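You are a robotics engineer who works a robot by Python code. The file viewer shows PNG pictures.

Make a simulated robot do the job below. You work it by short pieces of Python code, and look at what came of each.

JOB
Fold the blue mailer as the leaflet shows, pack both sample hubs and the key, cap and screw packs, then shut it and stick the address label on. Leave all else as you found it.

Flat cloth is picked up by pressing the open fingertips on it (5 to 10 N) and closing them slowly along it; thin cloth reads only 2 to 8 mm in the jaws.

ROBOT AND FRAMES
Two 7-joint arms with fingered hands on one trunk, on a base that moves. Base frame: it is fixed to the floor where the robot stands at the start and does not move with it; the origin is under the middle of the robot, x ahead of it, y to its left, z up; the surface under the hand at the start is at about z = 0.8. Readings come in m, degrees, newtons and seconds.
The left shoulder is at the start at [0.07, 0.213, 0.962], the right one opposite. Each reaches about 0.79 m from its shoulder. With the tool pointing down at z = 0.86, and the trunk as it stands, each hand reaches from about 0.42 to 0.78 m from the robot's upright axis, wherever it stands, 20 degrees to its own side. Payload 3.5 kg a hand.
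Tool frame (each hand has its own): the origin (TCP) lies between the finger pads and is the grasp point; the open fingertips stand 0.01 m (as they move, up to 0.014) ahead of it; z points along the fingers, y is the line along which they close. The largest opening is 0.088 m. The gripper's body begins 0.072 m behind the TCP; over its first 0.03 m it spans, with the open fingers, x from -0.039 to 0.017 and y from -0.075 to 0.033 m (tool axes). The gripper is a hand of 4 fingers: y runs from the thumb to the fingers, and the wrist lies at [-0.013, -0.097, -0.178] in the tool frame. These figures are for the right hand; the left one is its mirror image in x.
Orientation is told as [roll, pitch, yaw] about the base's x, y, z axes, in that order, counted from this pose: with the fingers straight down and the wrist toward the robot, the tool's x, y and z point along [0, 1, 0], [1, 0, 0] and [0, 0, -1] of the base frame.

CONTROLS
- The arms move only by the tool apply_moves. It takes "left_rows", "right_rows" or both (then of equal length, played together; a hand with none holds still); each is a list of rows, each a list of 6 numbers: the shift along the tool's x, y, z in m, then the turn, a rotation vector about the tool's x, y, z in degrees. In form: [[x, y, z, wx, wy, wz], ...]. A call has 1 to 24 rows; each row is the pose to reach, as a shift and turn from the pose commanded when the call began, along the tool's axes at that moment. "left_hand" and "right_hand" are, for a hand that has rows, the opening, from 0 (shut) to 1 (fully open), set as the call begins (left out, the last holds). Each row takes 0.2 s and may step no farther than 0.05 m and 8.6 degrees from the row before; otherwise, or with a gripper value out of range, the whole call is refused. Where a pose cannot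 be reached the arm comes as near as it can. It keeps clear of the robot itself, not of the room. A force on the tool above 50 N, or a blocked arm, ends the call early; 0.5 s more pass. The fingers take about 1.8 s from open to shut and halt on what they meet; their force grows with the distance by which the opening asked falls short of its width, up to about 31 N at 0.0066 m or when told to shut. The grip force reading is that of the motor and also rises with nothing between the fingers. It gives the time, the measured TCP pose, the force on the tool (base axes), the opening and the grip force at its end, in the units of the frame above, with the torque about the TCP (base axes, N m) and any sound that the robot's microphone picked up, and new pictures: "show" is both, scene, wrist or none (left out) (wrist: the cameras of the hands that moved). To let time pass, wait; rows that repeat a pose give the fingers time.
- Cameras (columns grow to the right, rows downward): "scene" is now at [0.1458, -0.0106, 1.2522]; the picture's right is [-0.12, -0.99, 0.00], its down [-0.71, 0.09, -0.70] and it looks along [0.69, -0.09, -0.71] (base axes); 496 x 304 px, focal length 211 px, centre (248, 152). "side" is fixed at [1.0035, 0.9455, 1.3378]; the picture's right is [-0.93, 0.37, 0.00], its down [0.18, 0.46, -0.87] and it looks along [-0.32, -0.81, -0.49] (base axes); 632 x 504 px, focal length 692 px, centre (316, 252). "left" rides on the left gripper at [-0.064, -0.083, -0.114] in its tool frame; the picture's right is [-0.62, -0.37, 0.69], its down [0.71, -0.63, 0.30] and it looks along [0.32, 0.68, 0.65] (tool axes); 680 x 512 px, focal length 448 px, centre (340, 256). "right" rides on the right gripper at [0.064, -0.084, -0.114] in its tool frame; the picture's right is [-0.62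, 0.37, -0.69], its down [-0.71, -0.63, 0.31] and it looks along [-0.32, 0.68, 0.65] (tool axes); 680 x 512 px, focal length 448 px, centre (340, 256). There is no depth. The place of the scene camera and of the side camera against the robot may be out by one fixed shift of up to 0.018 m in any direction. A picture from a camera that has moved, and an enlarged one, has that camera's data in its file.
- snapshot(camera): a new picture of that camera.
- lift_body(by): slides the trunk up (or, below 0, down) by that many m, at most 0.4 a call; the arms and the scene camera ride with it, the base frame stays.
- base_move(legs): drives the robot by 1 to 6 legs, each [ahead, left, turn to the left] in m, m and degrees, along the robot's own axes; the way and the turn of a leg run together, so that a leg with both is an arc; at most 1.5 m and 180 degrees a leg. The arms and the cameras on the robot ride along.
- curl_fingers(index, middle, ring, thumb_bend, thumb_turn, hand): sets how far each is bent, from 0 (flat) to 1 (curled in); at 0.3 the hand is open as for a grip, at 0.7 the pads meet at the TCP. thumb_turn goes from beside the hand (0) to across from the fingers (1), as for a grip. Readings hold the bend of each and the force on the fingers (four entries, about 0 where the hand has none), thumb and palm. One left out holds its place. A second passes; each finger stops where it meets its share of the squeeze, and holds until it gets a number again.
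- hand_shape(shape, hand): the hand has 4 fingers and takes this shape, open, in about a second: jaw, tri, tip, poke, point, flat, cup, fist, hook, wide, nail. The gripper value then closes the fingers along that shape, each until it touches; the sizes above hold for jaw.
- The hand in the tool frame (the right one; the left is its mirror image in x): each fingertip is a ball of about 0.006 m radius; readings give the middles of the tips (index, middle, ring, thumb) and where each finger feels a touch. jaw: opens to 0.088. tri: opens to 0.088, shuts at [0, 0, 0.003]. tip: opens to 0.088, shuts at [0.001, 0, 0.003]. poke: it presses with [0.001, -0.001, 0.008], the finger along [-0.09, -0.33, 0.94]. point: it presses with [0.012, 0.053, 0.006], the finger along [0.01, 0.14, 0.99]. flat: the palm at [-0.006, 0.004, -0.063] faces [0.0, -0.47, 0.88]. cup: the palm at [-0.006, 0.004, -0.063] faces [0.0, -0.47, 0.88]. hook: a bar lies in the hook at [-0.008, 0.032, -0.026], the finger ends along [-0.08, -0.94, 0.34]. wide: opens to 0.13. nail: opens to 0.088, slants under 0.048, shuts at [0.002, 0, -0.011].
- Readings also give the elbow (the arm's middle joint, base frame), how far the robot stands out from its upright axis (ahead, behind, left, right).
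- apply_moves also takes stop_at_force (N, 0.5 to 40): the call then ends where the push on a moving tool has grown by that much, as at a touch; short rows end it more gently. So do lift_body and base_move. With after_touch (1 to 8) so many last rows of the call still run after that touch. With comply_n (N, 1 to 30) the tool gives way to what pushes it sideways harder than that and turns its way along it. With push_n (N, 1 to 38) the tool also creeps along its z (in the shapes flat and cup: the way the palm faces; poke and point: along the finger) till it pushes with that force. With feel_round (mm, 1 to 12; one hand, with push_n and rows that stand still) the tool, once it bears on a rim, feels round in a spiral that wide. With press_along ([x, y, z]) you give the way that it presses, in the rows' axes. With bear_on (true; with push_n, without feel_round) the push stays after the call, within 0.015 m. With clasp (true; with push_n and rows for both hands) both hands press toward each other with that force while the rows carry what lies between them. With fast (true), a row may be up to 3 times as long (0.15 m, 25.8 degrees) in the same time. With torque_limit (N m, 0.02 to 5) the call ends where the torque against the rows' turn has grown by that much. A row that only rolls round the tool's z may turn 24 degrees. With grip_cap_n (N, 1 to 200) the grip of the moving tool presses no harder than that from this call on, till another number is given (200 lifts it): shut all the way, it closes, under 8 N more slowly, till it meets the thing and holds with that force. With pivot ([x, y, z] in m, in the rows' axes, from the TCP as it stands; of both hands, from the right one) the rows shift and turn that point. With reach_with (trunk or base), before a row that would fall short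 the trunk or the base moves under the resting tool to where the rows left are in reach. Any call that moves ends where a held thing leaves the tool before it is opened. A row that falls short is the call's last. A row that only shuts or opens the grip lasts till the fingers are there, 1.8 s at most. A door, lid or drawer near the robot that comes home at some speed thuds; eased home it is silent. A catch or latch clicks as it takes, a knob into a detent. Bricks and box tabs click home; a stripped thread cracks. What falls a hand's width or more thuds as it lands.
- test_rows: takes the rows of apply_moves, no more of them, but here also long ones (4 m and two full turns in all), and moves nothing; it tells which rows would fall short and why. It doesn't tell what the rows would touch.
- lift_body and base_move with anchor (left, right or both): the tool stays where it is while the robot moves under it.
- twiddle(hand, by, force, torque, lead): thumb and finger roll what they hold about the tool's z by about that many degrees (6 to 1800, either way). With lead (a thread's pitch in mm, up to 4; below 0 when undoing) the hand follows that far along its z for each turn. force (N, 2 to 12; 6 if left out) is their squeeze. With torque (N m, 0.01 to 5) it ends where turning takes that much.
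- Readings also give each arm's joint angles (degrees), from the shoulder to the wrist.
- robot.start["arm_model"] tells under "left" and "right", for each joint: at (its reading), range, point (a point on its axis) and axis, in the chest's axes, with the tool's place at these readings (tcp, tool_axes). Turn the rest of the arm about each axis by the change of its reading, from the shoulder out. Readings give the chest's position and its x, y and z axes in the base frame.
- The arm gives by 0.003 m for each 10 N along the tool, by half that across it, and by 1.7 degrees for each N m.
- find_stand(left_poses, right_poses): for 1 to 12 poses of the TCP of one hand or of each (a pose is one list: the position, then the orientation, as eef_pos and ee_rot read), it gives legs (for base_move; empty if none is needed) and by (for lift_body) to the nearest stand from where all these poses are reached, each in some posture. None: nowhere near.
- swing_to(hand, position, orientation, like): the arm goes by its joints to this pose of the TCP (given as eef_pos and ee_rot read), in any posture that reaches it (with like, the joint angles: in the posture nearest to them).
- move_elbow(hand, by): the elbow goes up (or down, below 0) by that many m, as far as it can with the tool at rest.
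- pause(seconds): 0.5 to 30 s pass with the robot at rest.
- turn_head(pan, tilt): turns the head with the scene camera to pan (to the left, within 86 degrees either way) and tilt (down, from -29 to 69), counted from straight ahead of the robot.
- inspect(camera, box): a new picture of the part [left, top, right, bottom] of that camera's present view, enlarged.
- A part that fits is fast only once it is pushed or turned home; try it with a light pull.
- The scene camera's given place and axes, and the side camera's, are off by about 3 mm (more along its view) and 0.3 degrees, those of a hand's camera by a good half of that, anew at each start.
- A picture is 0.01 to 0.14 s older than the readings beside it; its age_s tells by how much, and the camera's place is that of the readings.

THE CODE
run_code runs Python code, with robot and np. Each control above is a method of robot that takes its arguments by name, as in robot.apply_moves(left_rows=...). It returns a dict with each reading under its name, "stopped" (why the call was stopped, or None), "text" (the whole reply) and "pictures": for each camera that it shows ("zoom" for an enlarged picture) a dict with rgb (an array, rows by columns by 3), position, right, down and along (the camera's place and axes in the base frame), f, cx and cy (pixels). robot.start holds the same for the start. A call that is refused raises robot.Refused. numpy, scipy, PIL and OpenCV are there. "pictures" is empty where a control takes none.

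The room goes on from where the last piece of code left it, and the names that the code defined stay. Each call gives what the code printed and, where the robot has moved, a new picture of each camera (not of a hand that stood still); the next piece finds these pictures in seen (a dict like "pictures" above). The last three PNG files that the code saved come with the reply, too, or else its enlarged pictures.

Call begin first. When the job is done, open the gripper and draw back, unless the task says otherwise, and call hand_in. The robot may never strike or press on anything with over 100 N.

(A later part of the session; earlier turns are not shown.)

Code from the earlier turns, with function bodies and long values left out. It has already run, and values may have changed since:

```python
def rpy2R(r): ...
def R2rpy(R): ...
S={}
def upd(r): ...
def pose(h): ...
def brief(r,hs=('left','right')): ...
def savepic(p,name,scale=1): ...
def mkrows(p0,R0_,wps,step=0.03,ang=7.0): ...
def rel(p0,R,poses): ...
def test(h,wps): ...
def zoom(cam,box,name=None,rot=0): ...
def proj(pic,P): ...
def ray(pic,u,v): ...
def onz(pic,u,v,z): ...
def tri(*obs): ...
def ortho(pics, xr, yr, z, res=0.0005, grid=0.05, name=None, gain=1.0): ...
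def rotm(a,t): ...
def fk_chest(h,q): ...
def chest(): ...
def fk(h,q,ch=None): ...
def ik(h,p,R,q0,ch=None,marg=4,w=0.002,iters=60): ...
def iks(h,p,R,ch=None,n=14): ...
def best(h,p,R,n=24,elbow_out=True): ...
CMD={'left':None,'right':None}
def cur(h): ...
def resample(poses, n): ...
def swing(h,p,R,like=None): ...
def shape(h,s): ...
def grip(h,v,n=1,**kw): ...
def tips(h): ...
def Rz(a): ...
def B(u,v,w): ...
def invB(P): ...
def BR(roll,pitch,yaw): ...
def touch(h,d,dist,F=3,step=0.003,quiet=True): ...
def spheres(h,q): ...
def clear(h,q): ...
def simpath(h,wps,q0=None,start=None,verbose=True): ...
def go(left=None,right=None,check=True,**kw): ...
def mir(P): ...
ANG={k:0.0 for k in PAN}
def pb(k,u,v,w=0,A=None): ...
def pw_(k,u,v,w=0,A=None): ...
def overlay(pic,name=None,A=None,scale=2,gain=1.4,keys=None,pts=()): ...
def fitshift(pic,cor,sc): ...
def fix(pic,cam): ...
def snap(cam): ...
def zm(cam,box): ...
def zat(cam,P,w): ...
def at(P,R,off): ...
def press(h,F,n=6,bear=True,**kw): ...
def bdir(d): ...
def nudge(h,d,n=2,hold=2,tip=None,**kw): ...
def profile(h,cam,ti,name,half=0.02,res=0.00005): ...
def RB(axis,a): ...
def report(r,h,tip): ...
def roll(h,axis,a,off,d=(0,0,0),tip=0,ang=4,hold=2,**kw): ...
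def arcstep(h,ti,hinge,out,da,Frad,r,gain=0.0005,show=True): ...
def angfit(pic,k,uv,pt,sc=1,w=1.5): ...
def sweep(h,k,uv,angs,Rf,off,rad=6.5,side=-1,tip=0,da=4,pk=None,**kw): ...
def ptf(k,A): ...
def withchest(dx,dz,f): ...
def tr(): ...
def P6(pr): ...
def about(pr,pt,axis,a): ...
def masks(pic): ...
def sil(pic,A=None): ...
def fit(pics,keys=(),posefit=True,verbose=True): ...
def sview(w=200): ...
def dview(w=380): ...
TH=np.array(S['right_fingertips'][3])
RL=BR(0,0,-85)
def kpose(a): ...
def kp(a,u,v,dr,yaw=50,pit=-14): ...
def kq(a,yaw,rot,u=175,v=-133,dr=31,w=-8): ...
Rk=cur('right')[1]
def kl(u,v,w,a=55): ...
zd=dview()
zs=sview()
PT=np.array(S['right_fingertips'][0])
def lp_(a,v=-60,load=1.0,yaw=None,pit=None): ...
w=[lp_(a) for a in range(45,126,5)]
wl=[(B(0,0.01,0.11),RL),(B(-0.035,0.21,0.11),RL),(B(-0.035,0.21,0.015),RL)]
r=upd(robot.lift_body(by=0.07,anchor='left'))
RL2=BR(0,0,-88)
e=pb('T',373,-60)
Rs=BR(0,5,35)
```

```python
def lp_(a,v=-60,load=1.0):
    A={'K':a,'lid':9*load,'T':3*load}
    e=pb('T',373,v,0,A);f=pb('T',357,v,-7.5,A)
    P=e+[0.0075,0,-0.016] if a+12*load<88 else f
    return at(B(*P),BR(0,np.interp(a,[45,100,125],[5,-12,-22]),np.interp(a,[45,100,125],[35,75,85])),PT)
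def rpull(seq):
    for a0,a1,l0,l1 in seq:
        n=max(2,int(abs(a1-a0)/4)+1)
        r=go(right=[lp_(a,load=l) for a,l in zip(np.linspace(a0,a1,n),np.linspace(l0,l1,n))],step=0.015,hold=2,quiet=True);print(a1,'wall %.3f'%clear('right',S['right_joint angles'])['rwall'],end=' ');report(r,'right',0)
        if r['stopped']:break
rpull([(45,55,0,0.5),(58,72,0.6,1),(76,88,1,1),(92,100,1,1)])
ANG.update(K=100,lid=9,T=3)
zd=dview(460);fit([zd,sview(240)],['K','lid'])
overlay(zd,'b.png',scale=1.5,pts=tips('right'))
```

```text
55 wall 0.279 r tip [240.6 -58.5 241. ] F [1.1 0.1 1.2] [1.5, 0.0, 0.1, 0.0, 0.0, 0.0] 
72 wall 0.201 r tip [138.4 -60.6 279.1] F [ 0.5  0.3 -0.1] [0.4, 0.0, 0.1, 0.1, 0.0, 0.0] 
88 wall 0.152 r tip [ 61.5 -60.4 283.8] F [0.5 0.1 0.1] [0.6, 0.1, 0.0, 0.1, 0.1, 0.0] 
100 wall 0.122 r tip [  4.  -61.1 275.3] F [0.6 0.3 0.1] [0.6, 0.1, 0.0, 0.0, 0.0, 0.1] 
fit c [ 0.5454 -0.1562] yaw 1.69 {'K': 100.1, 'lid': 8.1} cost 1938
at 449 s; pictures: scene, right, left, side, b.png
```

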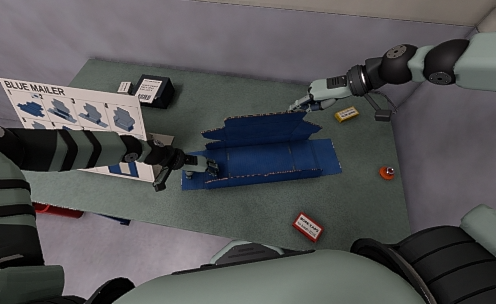

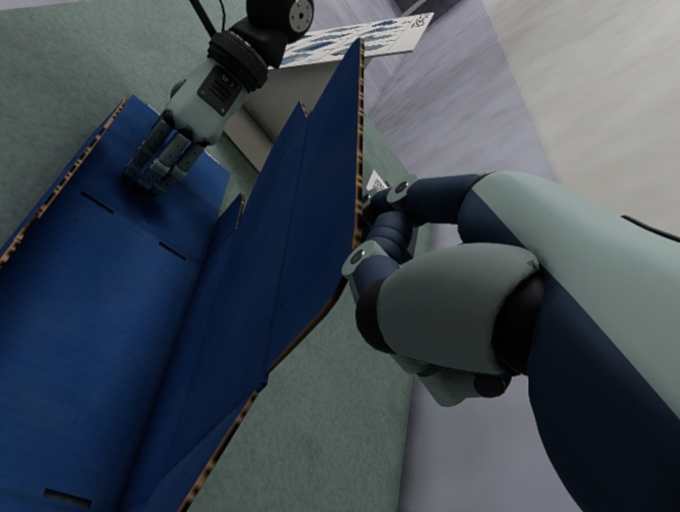

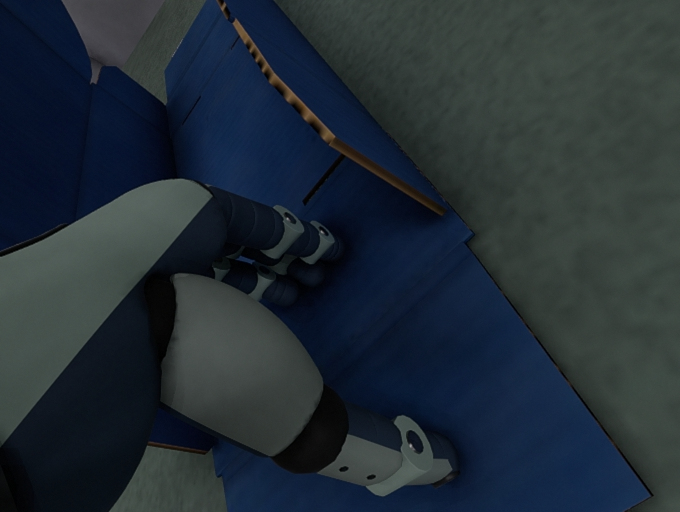

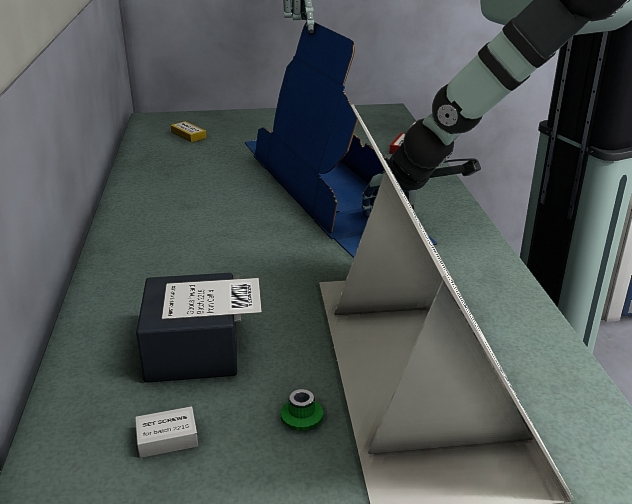

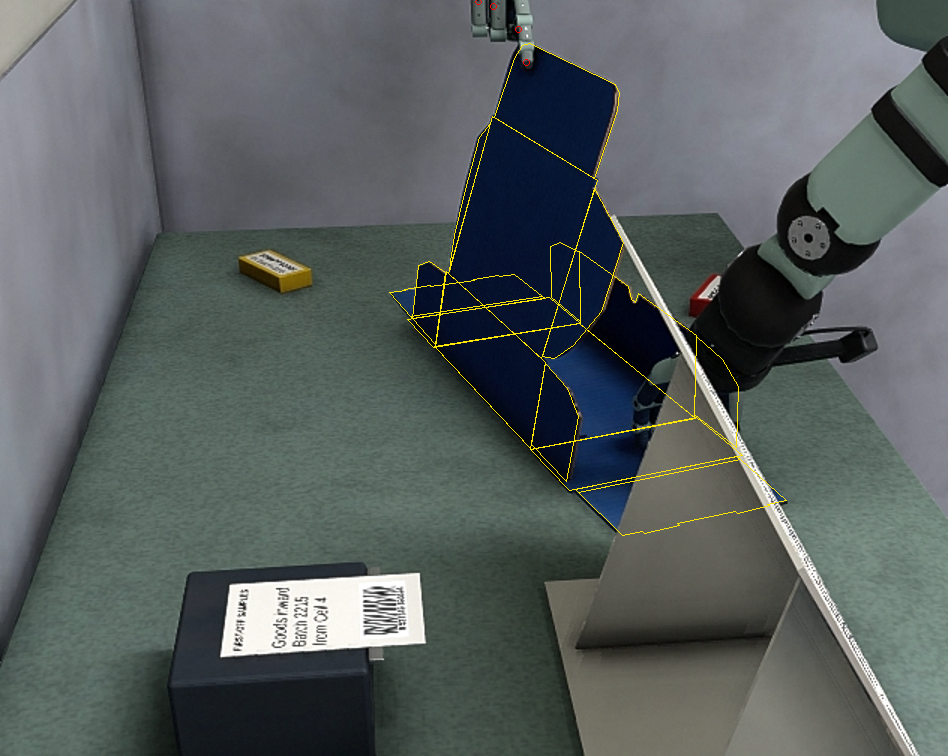

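```python
rpull([(104,112,1,1),(116,121,1,1)])
ANG.update(K=121,lid=8)
zd=dview(460);fit([zd,snap('right')],['K','lid'],posefit=False)
overlay(zd,'a.png',scale=1.5,pts=tips('right'))
rpull([(118,100,0.9,0.4),(96,78,0.3,0)])
ANG.update(K=88,lid=0,T=0)
zd=dview(460);fit([zd,sview(240)],['K','lid'])
overlay(zd,'b.png',scale=1.5,pts=tips('right'))
```

```text
112 wall 0.094 r tip [-50.5 -62.3 253.8] F [0.5 0.5 0.7] [0.5, 0.1, 0.1, 0.0, 0.0, 0.0] 
121 wall 0.082 r tip [-90.1 -62.9 230.8] F [0.7 0.3 0.1] [0.7, 0.1, 0.0, 0.0, 0.0, 0.0] 
fit c [ 0.5454 -0.1562] yaw 1.69 {'K': 123.4, 'lid': 5.3} cost 21231
100 wall 0.134 r tip [ 23.9 -61.1 279.6] F [ 0.3 -0.2  0.6] [0.2, 0.0, 0.0, 0.0, 0.0, 0.1] 
78 wall 0.203 r tip [148.  -58.  278.8] F [0.3 0.3 0.3] [0.0, 0.0, 0.1, 0.0, 0.0, 0.0] 
fit c [ 0.5462 -0.1558] yaw 1.70 {'K': 84.8, 'lid': -1.4} cost 1673
at 457 s; pictures: scene, right, side, a.png, b.png
```

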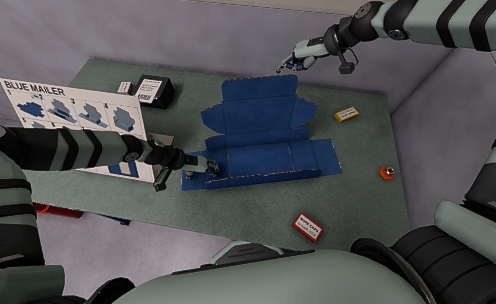

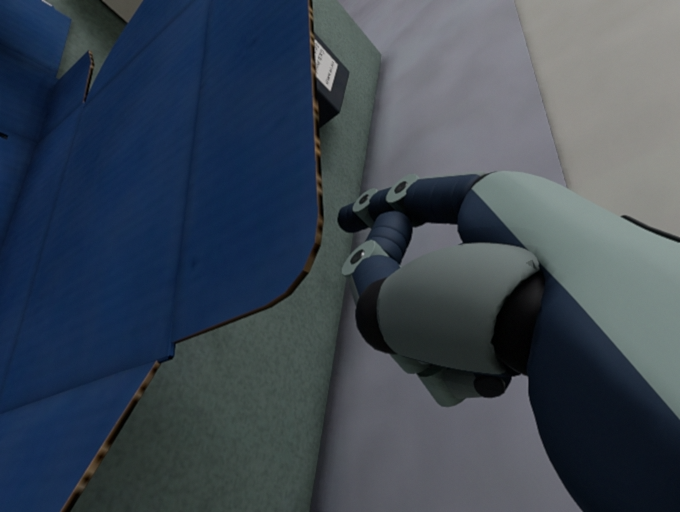

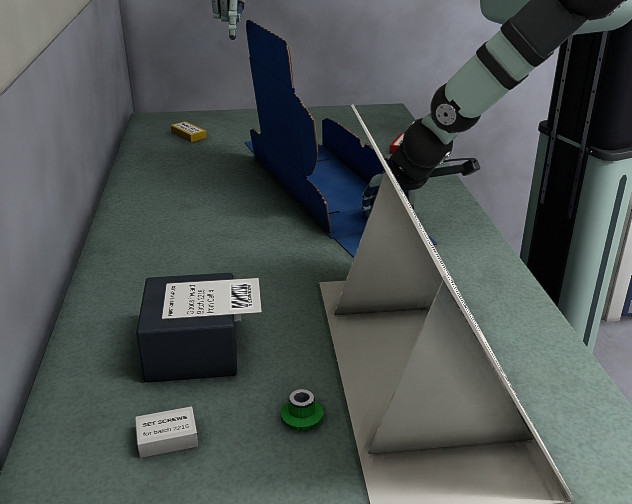

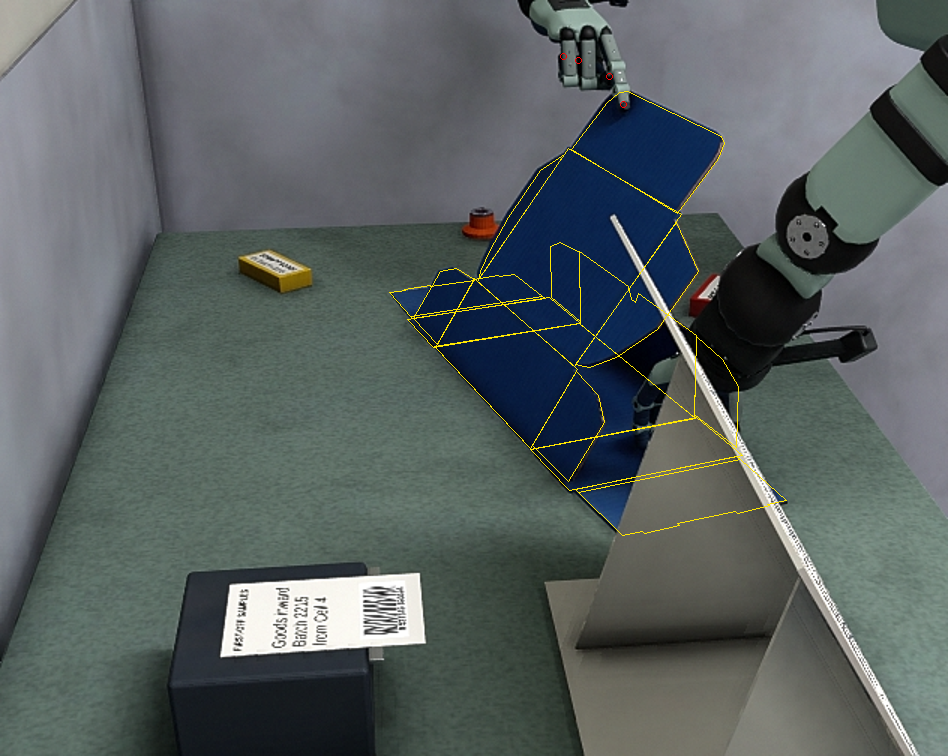

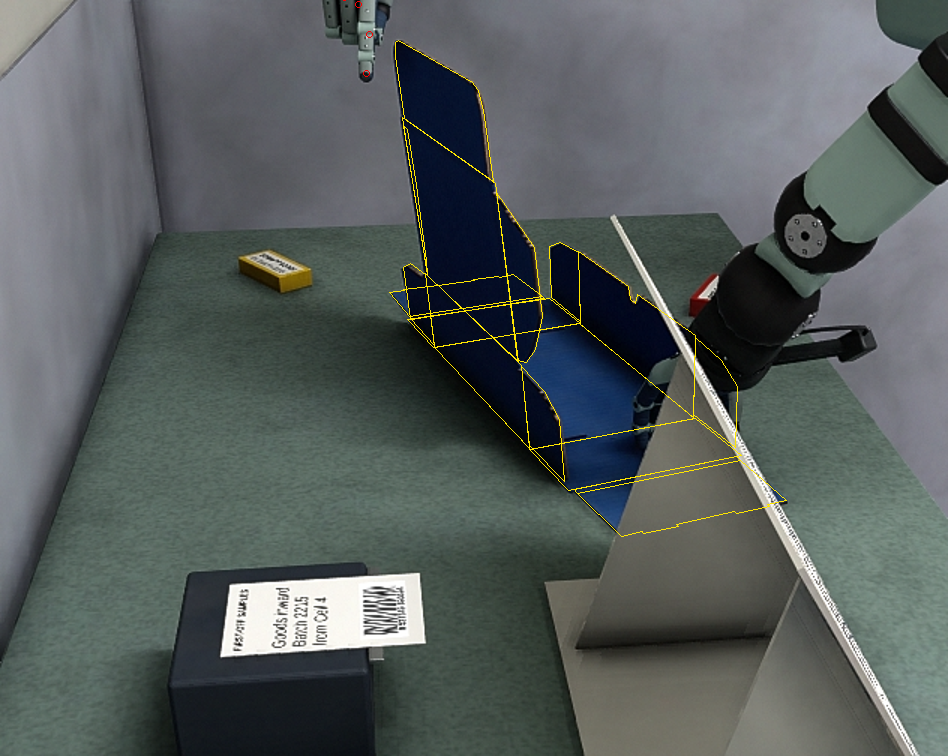

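```python
rpull([(82,110,0,0.8),(114,126,1,1),(122,100,0.9,0.3),(96,80,0.2,0)])
ANG.update(K=88,lid=-1,T=0)
p,R=cur('right');go(right=[(p+[0,0,0.04],R)],quiet=True)
zd=dview(460);zs=sview(200);fit([zd,zs],['K','lid','F','DR'])
overlay(zd,'b.png',scale=1.5,pts=tips('right'));overlay(zs,'a.png',scale=2.2)
```

```text
110 wall 0.100 r tip [-35.9 -60.5 261.8] F [ 0.4  0.  -0. ] [0.3, 0.0, 0.0, 0.0, 0.1, 0.0] 
126 wall 0.075 r tip [-108.1  -63.1  215.8] F [ 0.6  0.1 -0. ] [0.6, 0.0, 0.1, 0.0, 0.0, 0.0] 
100 wall 0.134 r tip [ 26.8 -59.9 281.4] F [-0.1 -0.1  0.3] [0.2, 0.1, 0.0, 0.0, 0.1, 0.0] 
80 wall 0.194 r tip [136.8 -60.1 278.1] F [0.3 0.2 0.2] [0.1, 0.0, 0.1, 0.0, 0.0, 0.1] 
fit c [ 0.5456 -0.1557] yaw 1.83 {'K': 95.4, 'lid': -0.5, 'F': 98.6, 'DR': 17.5} cost 2153
at 472 s; pictures: scene, right, side, b.png, a.png
```

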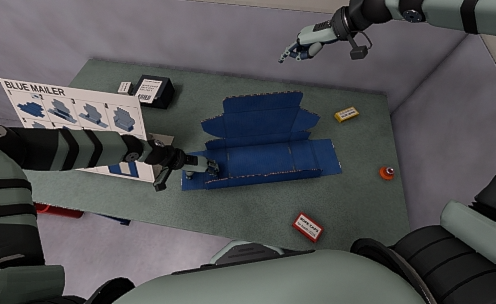

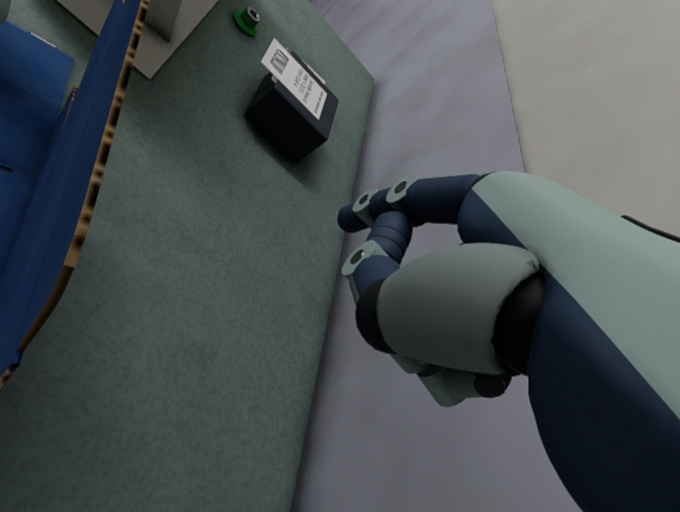

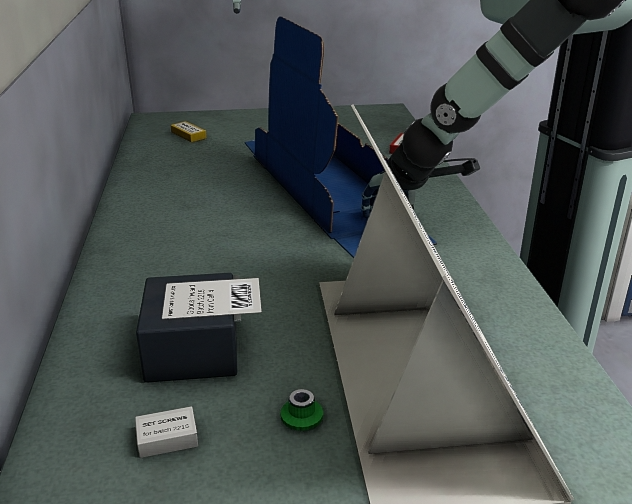

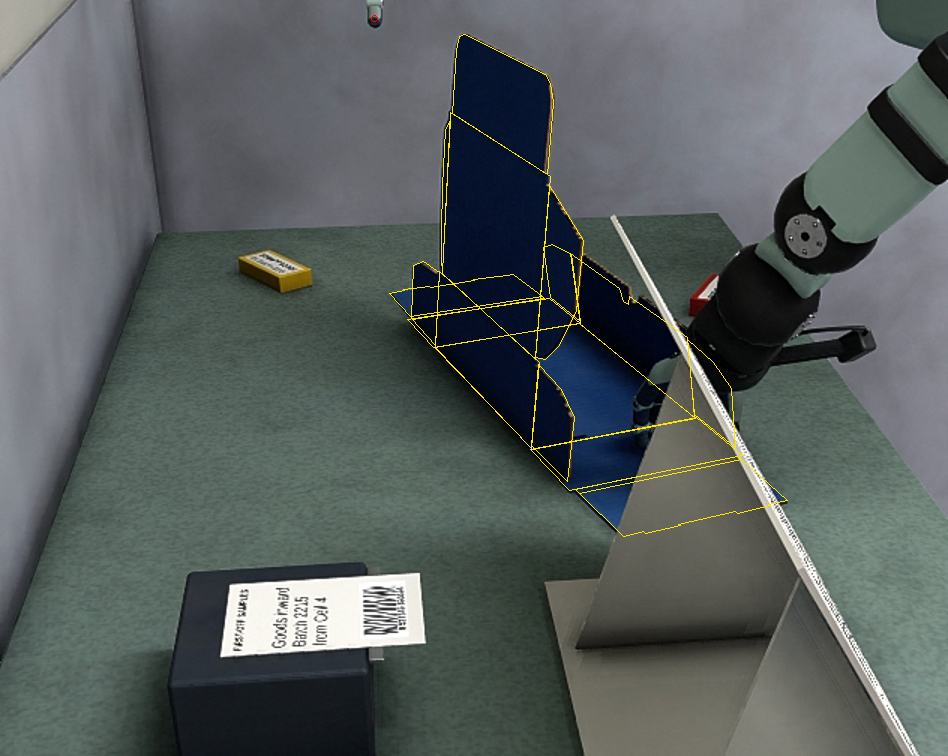

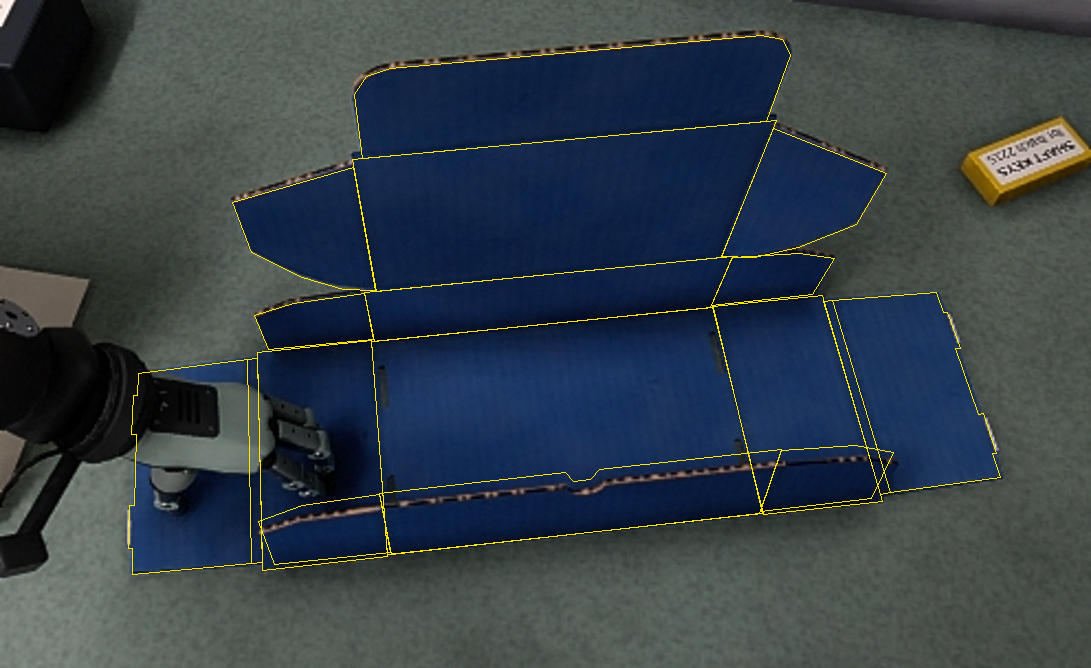

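```python
ANG['F']=92
Rp=BR(0,-35,55)
def dp(a,dr,w=8.5,lid=0): return at(pw_('DR',232,-166,w,{'K':a,'lid':lid,'DR':dr}),Rp,PT)
w=[at(B(0.12,-0.26,0.30),BR(0,-20,60),PT),at(B(0.03,-0.24,0.22),Rp,PT),dp(95,17,25),dp(95,17,10)]
simpath('right',w+[dp(68,-12)])
go(right=w,meas=True,quiet=True)
for a,dr,l in((85,7,-2),(76,-3,-3),(68,-12,-4)):
    r=go(right=[dp(a,dr,lid=l)],step=0.012,hold=2,quiet=True);report(r,'right',0)
ANG.update(K=68,DR=-12,lid=-4);zd=dview(460);fit([zd,sview(200)],['K','lid','DR'],posefit=False);overlay(zd,'a.png',scale=1.5,pts=tips('right'))
r=go(right=[dp(82,2),dp(95,17,25)],step=0.012,hold=2,quiet=True)
ANG.update(K=88,DR=5,lid=0);zd=dview(460);zs=sview(200);fit([zd,zs],['K','lid','DR']);overlay(zd,'b.png',scale=1.5,pts=tips('right'))
```

```text
right sim err 0.000 jointmargin 22 {'rwall': 0.031, 'bwall': 0.207, 'leaf': 0.45, 'table': 0.142} [ 81.  55.  41.  64. -44. -36. -83.]
r tip [  80.5 -162.5  158.1] F [ 0.1  0.3 -0.1] [0.2, 0.1, 0.1, 0.0, 0.0, 0.1] 
r tip [ 113.2 -164.1  153. ] F [-0.3 -0.2 -0.1] [0.4, 0.1, 0.1, 0.0, 0.1, 0.0] 
r tip [ 145.1 -164.1  142.7] F [-0.5 -0.3  0.4] [0.4, 0.0, 0.0, 0.0, 0.0, 0.0] 
fit c [ 0.5456 -0.1557] yaw 1.83 {'K': 61.8, 'lid': -7.2, 'DR': 7.5} cost 2657
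fit c [ 0.5463 -0.1561] yaw 1.70 {'K': 69.8, 'lid': -2.3, 'DR': 18.4} cost 2529
at 484 s; pictures: scene, right, side, a.png, b.png
```

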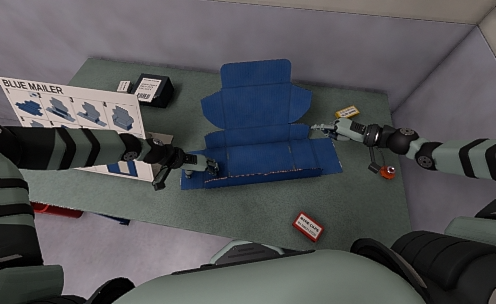

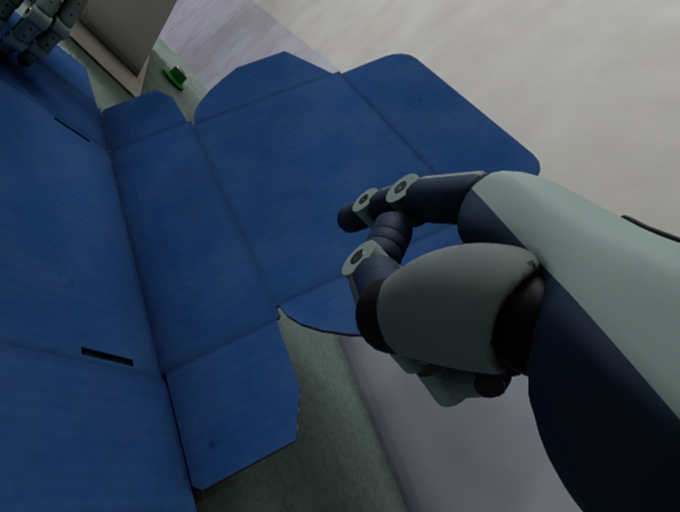

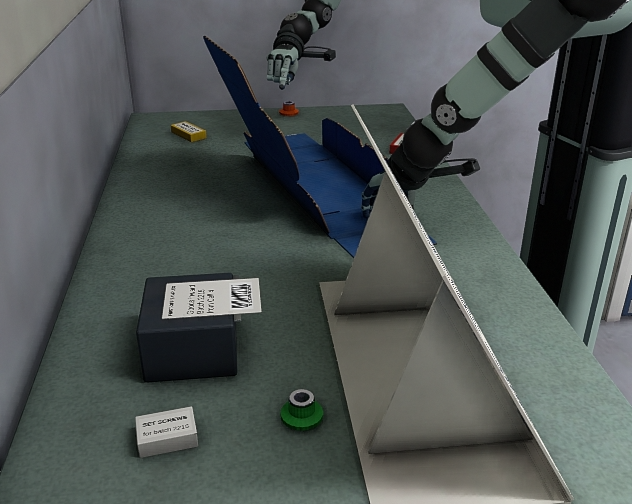

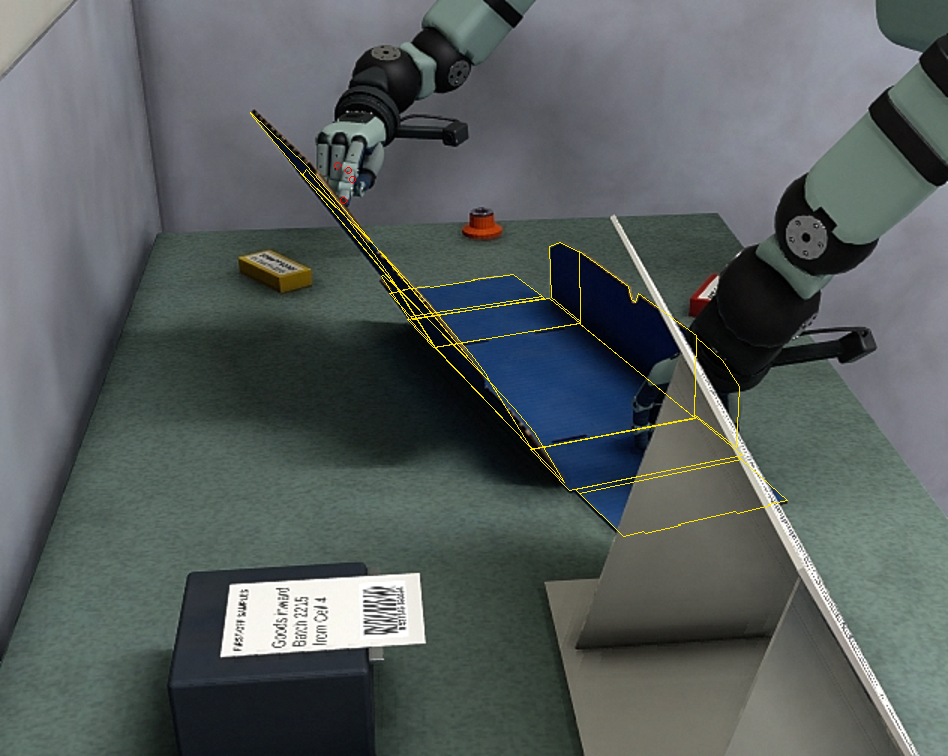

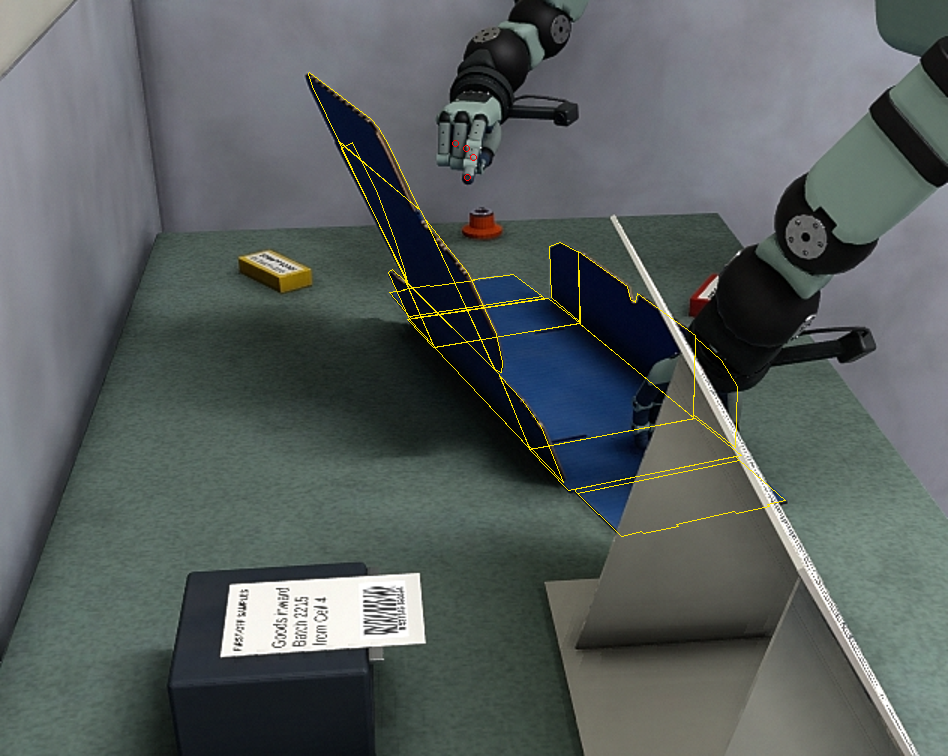

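```python
e=pb('T',373,-60)
go(right=[at(B(0.09,-0.16,0.26),BR(0,-20,55),PT),at(B(e[0]-0.03,-0.09,e[2]+0.05),BR(0,-3,55),PT),at(B(e[0]+0.018,-0.06,e[2]+0.03),BR(0,-3,53),PT),at(B(e[0]+0.018,-0.06,e[2]-0.012),BR(0,-3,53),PT)],meas=True,quiet=True)
rpull([(70,113,0.2,1),(109,74,0.8,0)])
ANG.update(K=85,lid=-1,T=0)
zd=dview(460);zs=sview(200);fit([zd,zs],['K','lid'],posefit=False)
overlay(zd,'b.png',scale=1.5,pts=tips('right'))
```

```text
113 wall 0.093 r tip [-58.3 -57.9 248.5] F [ 0.  -0.   0.1] [0.5, 0.0, 0.1, 0.0, 0.0, 0.0] 
74 wall 0.218 r tip [166.  -60.  271.6] F [ 0.4  0.3 -0. ] [0.0, 0.1, 0.0, 0.0, 0.0, 0.0] 
fit c [ 0.5463 -0.1561] yaw 1.70 {'K': 86.1, 'lid': -0.7} cost 2428
at 496 s; pictures: scene, right, side, b.png
```

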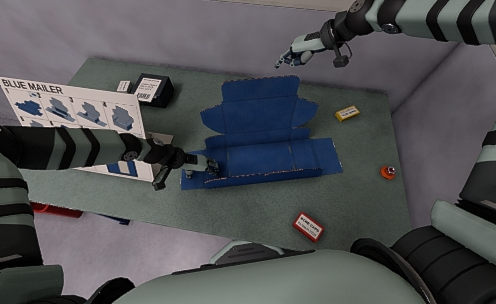

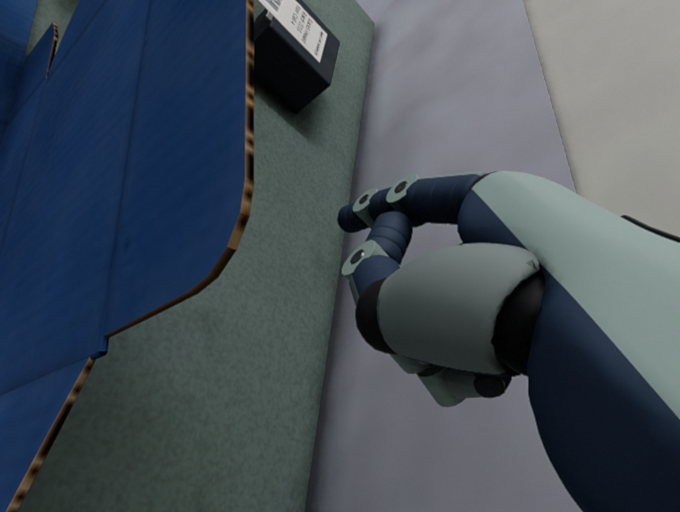

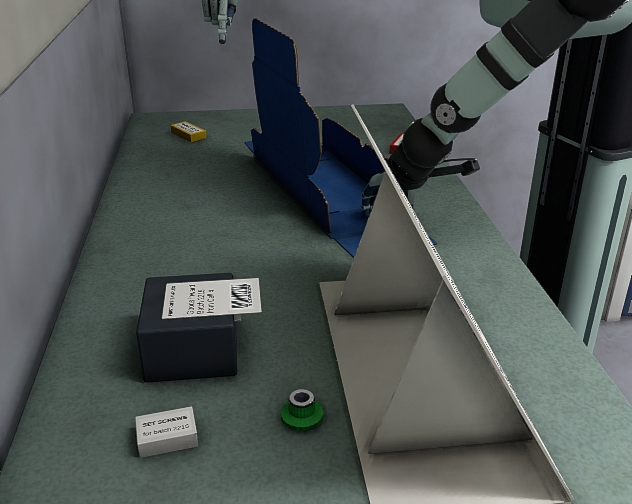

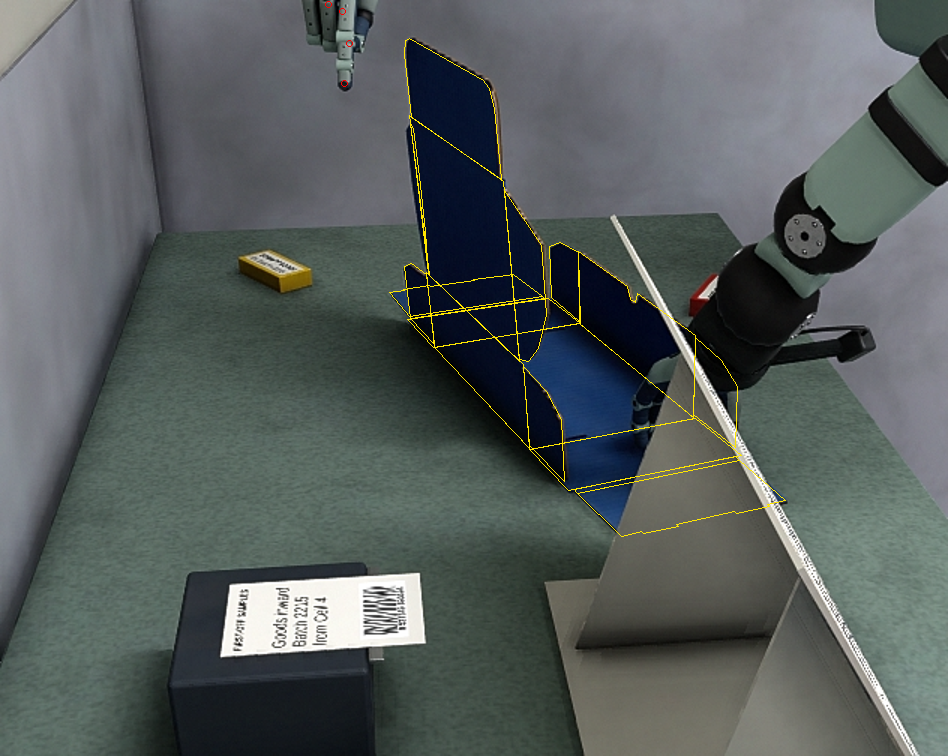

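```python
def ear(k,a,R,off,rad=57,zz=40,w=-8):
    sg=1 if k[-1]=='L' else -1;su=-1 if k[0]=='F' else 1
    return at(pw_(k,su*(77+zz),sg*(118+rad),w,{k:a}),R,off)
Re=BR(0,-25,72)
w=[at(B(0.17,-0.17,0.27),BR(0,-10,55),PT),at(B(0.13,-0.22,0.14),BR(0,-20,60),PT),at(B(0.105,-0.215,0.045),Re,PT),ear('KeR',-10,Re,PT)]
simpath('right',w+[ear('KeR',a,BR(0,-25,72-a*0.1),PT) for a in range(0,130,10)])
go(right=w,meas=True,quiet=True)
def earsweep(h,k,angs,Rf,off,**kw):
    for a0,a1 in angs:
        n=int(abs(a1-a0)/8)+2
        r=go(**{h:[ear(k,a,Rf(a),off,**kw) for a in np.linspace(a0,a1,n)[1:]]},step=0.012,hold=2,quiet=True);print(a1,end=' ');report(r,h,0)
        if r['stopped']:break
Rf=lambda a:BR(0,-25,72-a*0.1)
earsweep('right','KeR',[(-10,40),(40,90),(90,128)],Rf,PT)
ANG['KeR']=128
overlay(sview(170),'a.png',scale=2.2,pts=tips('right')[:1])
earsweep('right','KeR',[(128,70)],Rf,PT)
ANG['KeR']=90
overlay(sview(170),'b.png',scale=2.2,pts=tips('right')[:1])
```

```text
right sim err 0.000 jointmargin 9 {'rwall': 0.129, 'bwall': 0.189, 'leaf': 0.443, 'table': 0.059} [ 88.  50.  16.  89. -45. -17. -99.]
40 r tip [  51.3 -167.8   44.1] F [ 0.9 -0.9 -1. ] [1.2, 0.0, 0.0, 0.1, 0.1, 0.0] 
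90 r tip [  23.8 -126.7   44.8] F [ 0.1 -0.8 -0.2] [0.9, 0.0, 0.0, 0.1, 0.0, 0.1] 
128 r tip [ 30.5 -90.8  44. ] F [-0.3 -0.6  0.3] [0.9, 0.1, 0.0, 0.0, 0.0, 0.1] 
70 r tip [  30.3 -147.    46.5] F [ 0.1 -0.3 -0.2] [0.0, 0.0, 0.0, 0.0, 0.1, 0.1]
at 509 s; pictures: scene, right, side, a.png, b.png
```

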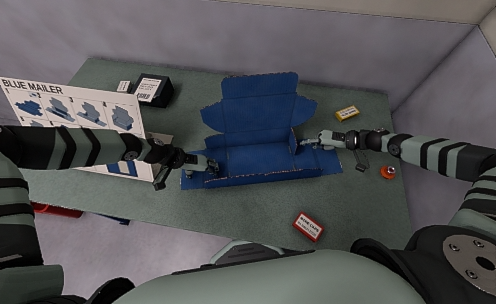

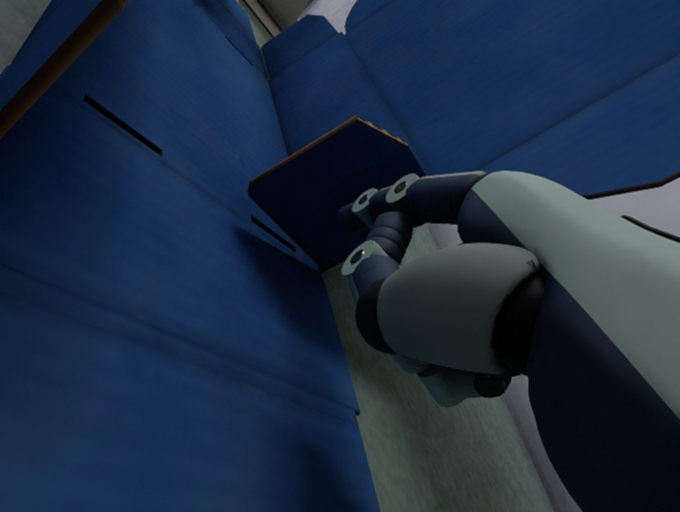

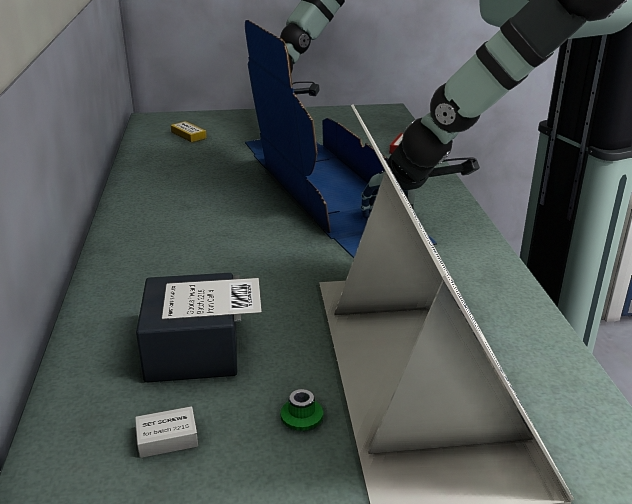

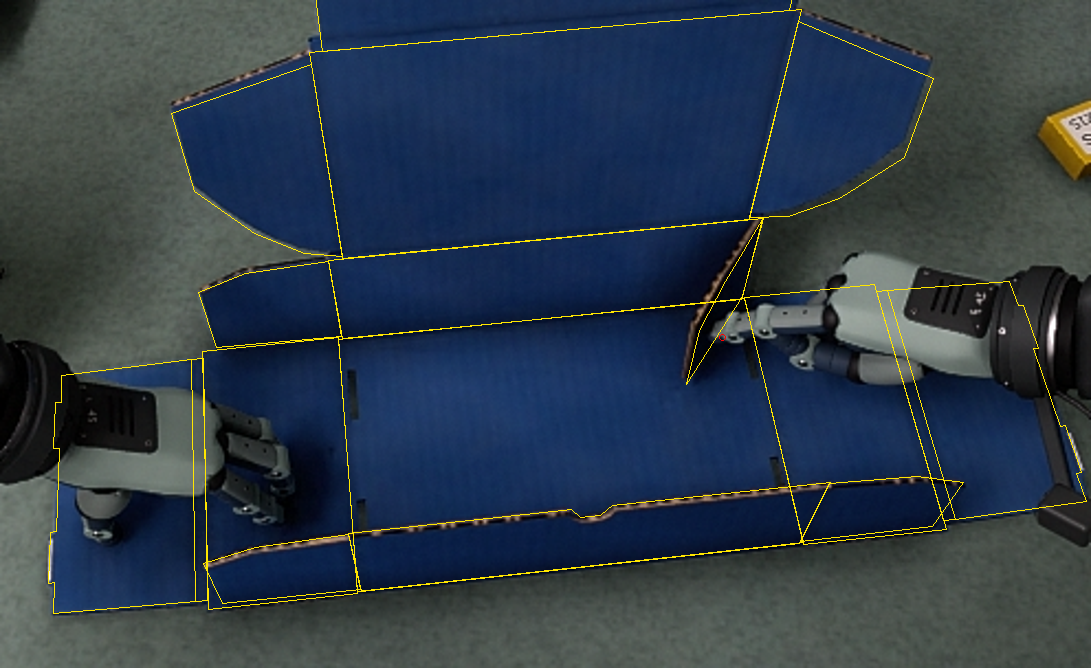

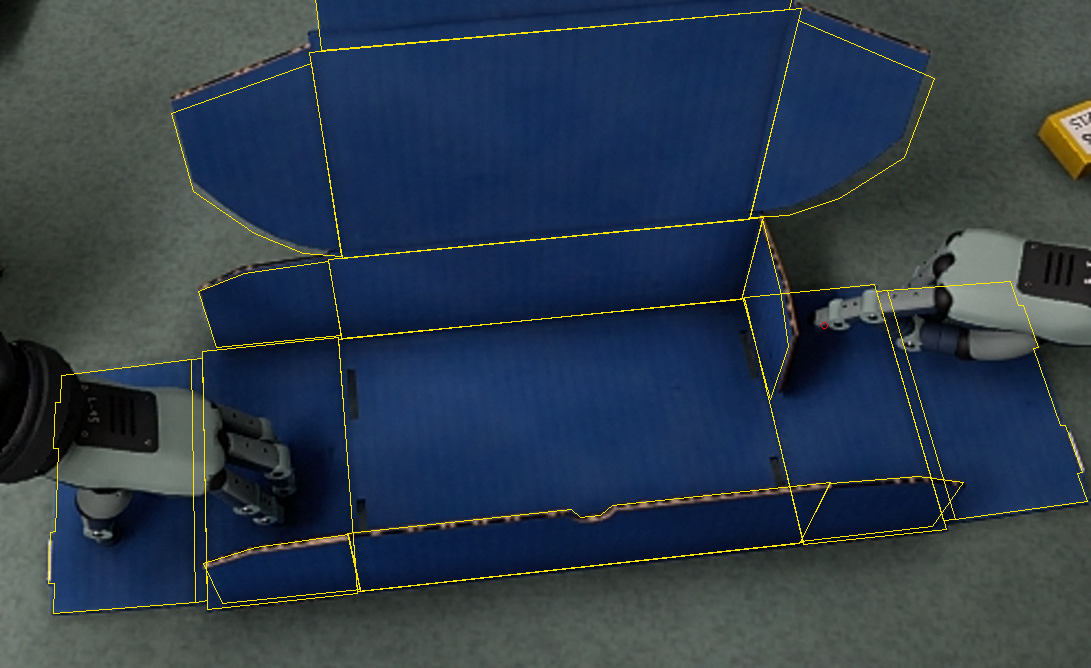

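```python
ANG.update(KeR=85,K=84.5)
Rf=lambda a:BR(0,-25,70+a*0.08)
w=[at(B(0.0,-0.215,0.05),Rf(0),PT),at(B(-0.10,-0.215,0.045),Rf(0),PT),ear('FeR',-12,Rf(0),PT)]
simpath('right',w+[ear('FeR',a,Rf(a),PT) for a in range(0,130,10)])
go(right=w,meas=True,quiet=True,step=0.02)
earsweep('right','FeR',[(-12,40),(40,90),(90,128)],Rf,PT)
ANG['FeR']=128
overlay(sview(170),'a.png',scale=2.2,pts=tips('right')[:1])
earsweep('right','FeR',[(128,65)],Rf,PT)
ANG['FeR']=85
overlay(sview(170),'b.png',scale=2.2,pts=tips('right')[:1])
overlay(snap('right'),'c.png',scale=1.5)
```

```text
right sim err 0.000 jointmargin 36 {'rwall': 0.034, 'bwall': 0.315, 'leaf': 0.482, 'table': 0.059} [  66.   64.   67.   85.    4.  -43. -133.]
40 r tip [ -46.6 -168.1   42.8] F [-1.4 -1.   0.6] [1.9, 0.1, 0.0, 0.0, 0.1, 0.1] 
90 r tip [ -19.8 -127.2   39.6] F [-0.6 -0.6  0. ] [0.7, 0.0, 0.0, 0.1, 0.1, 0.1] 
128 r tip [-24.3 -88.9  37.7] F [ 0.5 -1.  -0.1] [1.1, 0.0, 0.0, 0.0, 0.1, 0.1] 
65 r tip [ -26.3 -149.4   39.9] F [ 0.4 -0.  -0.1] [0.1, 0.0, 0.0, 0.1, 0.1, 0.1]
at 520 s; pictures: scene, right, side, a.png, b.png, c.png
```

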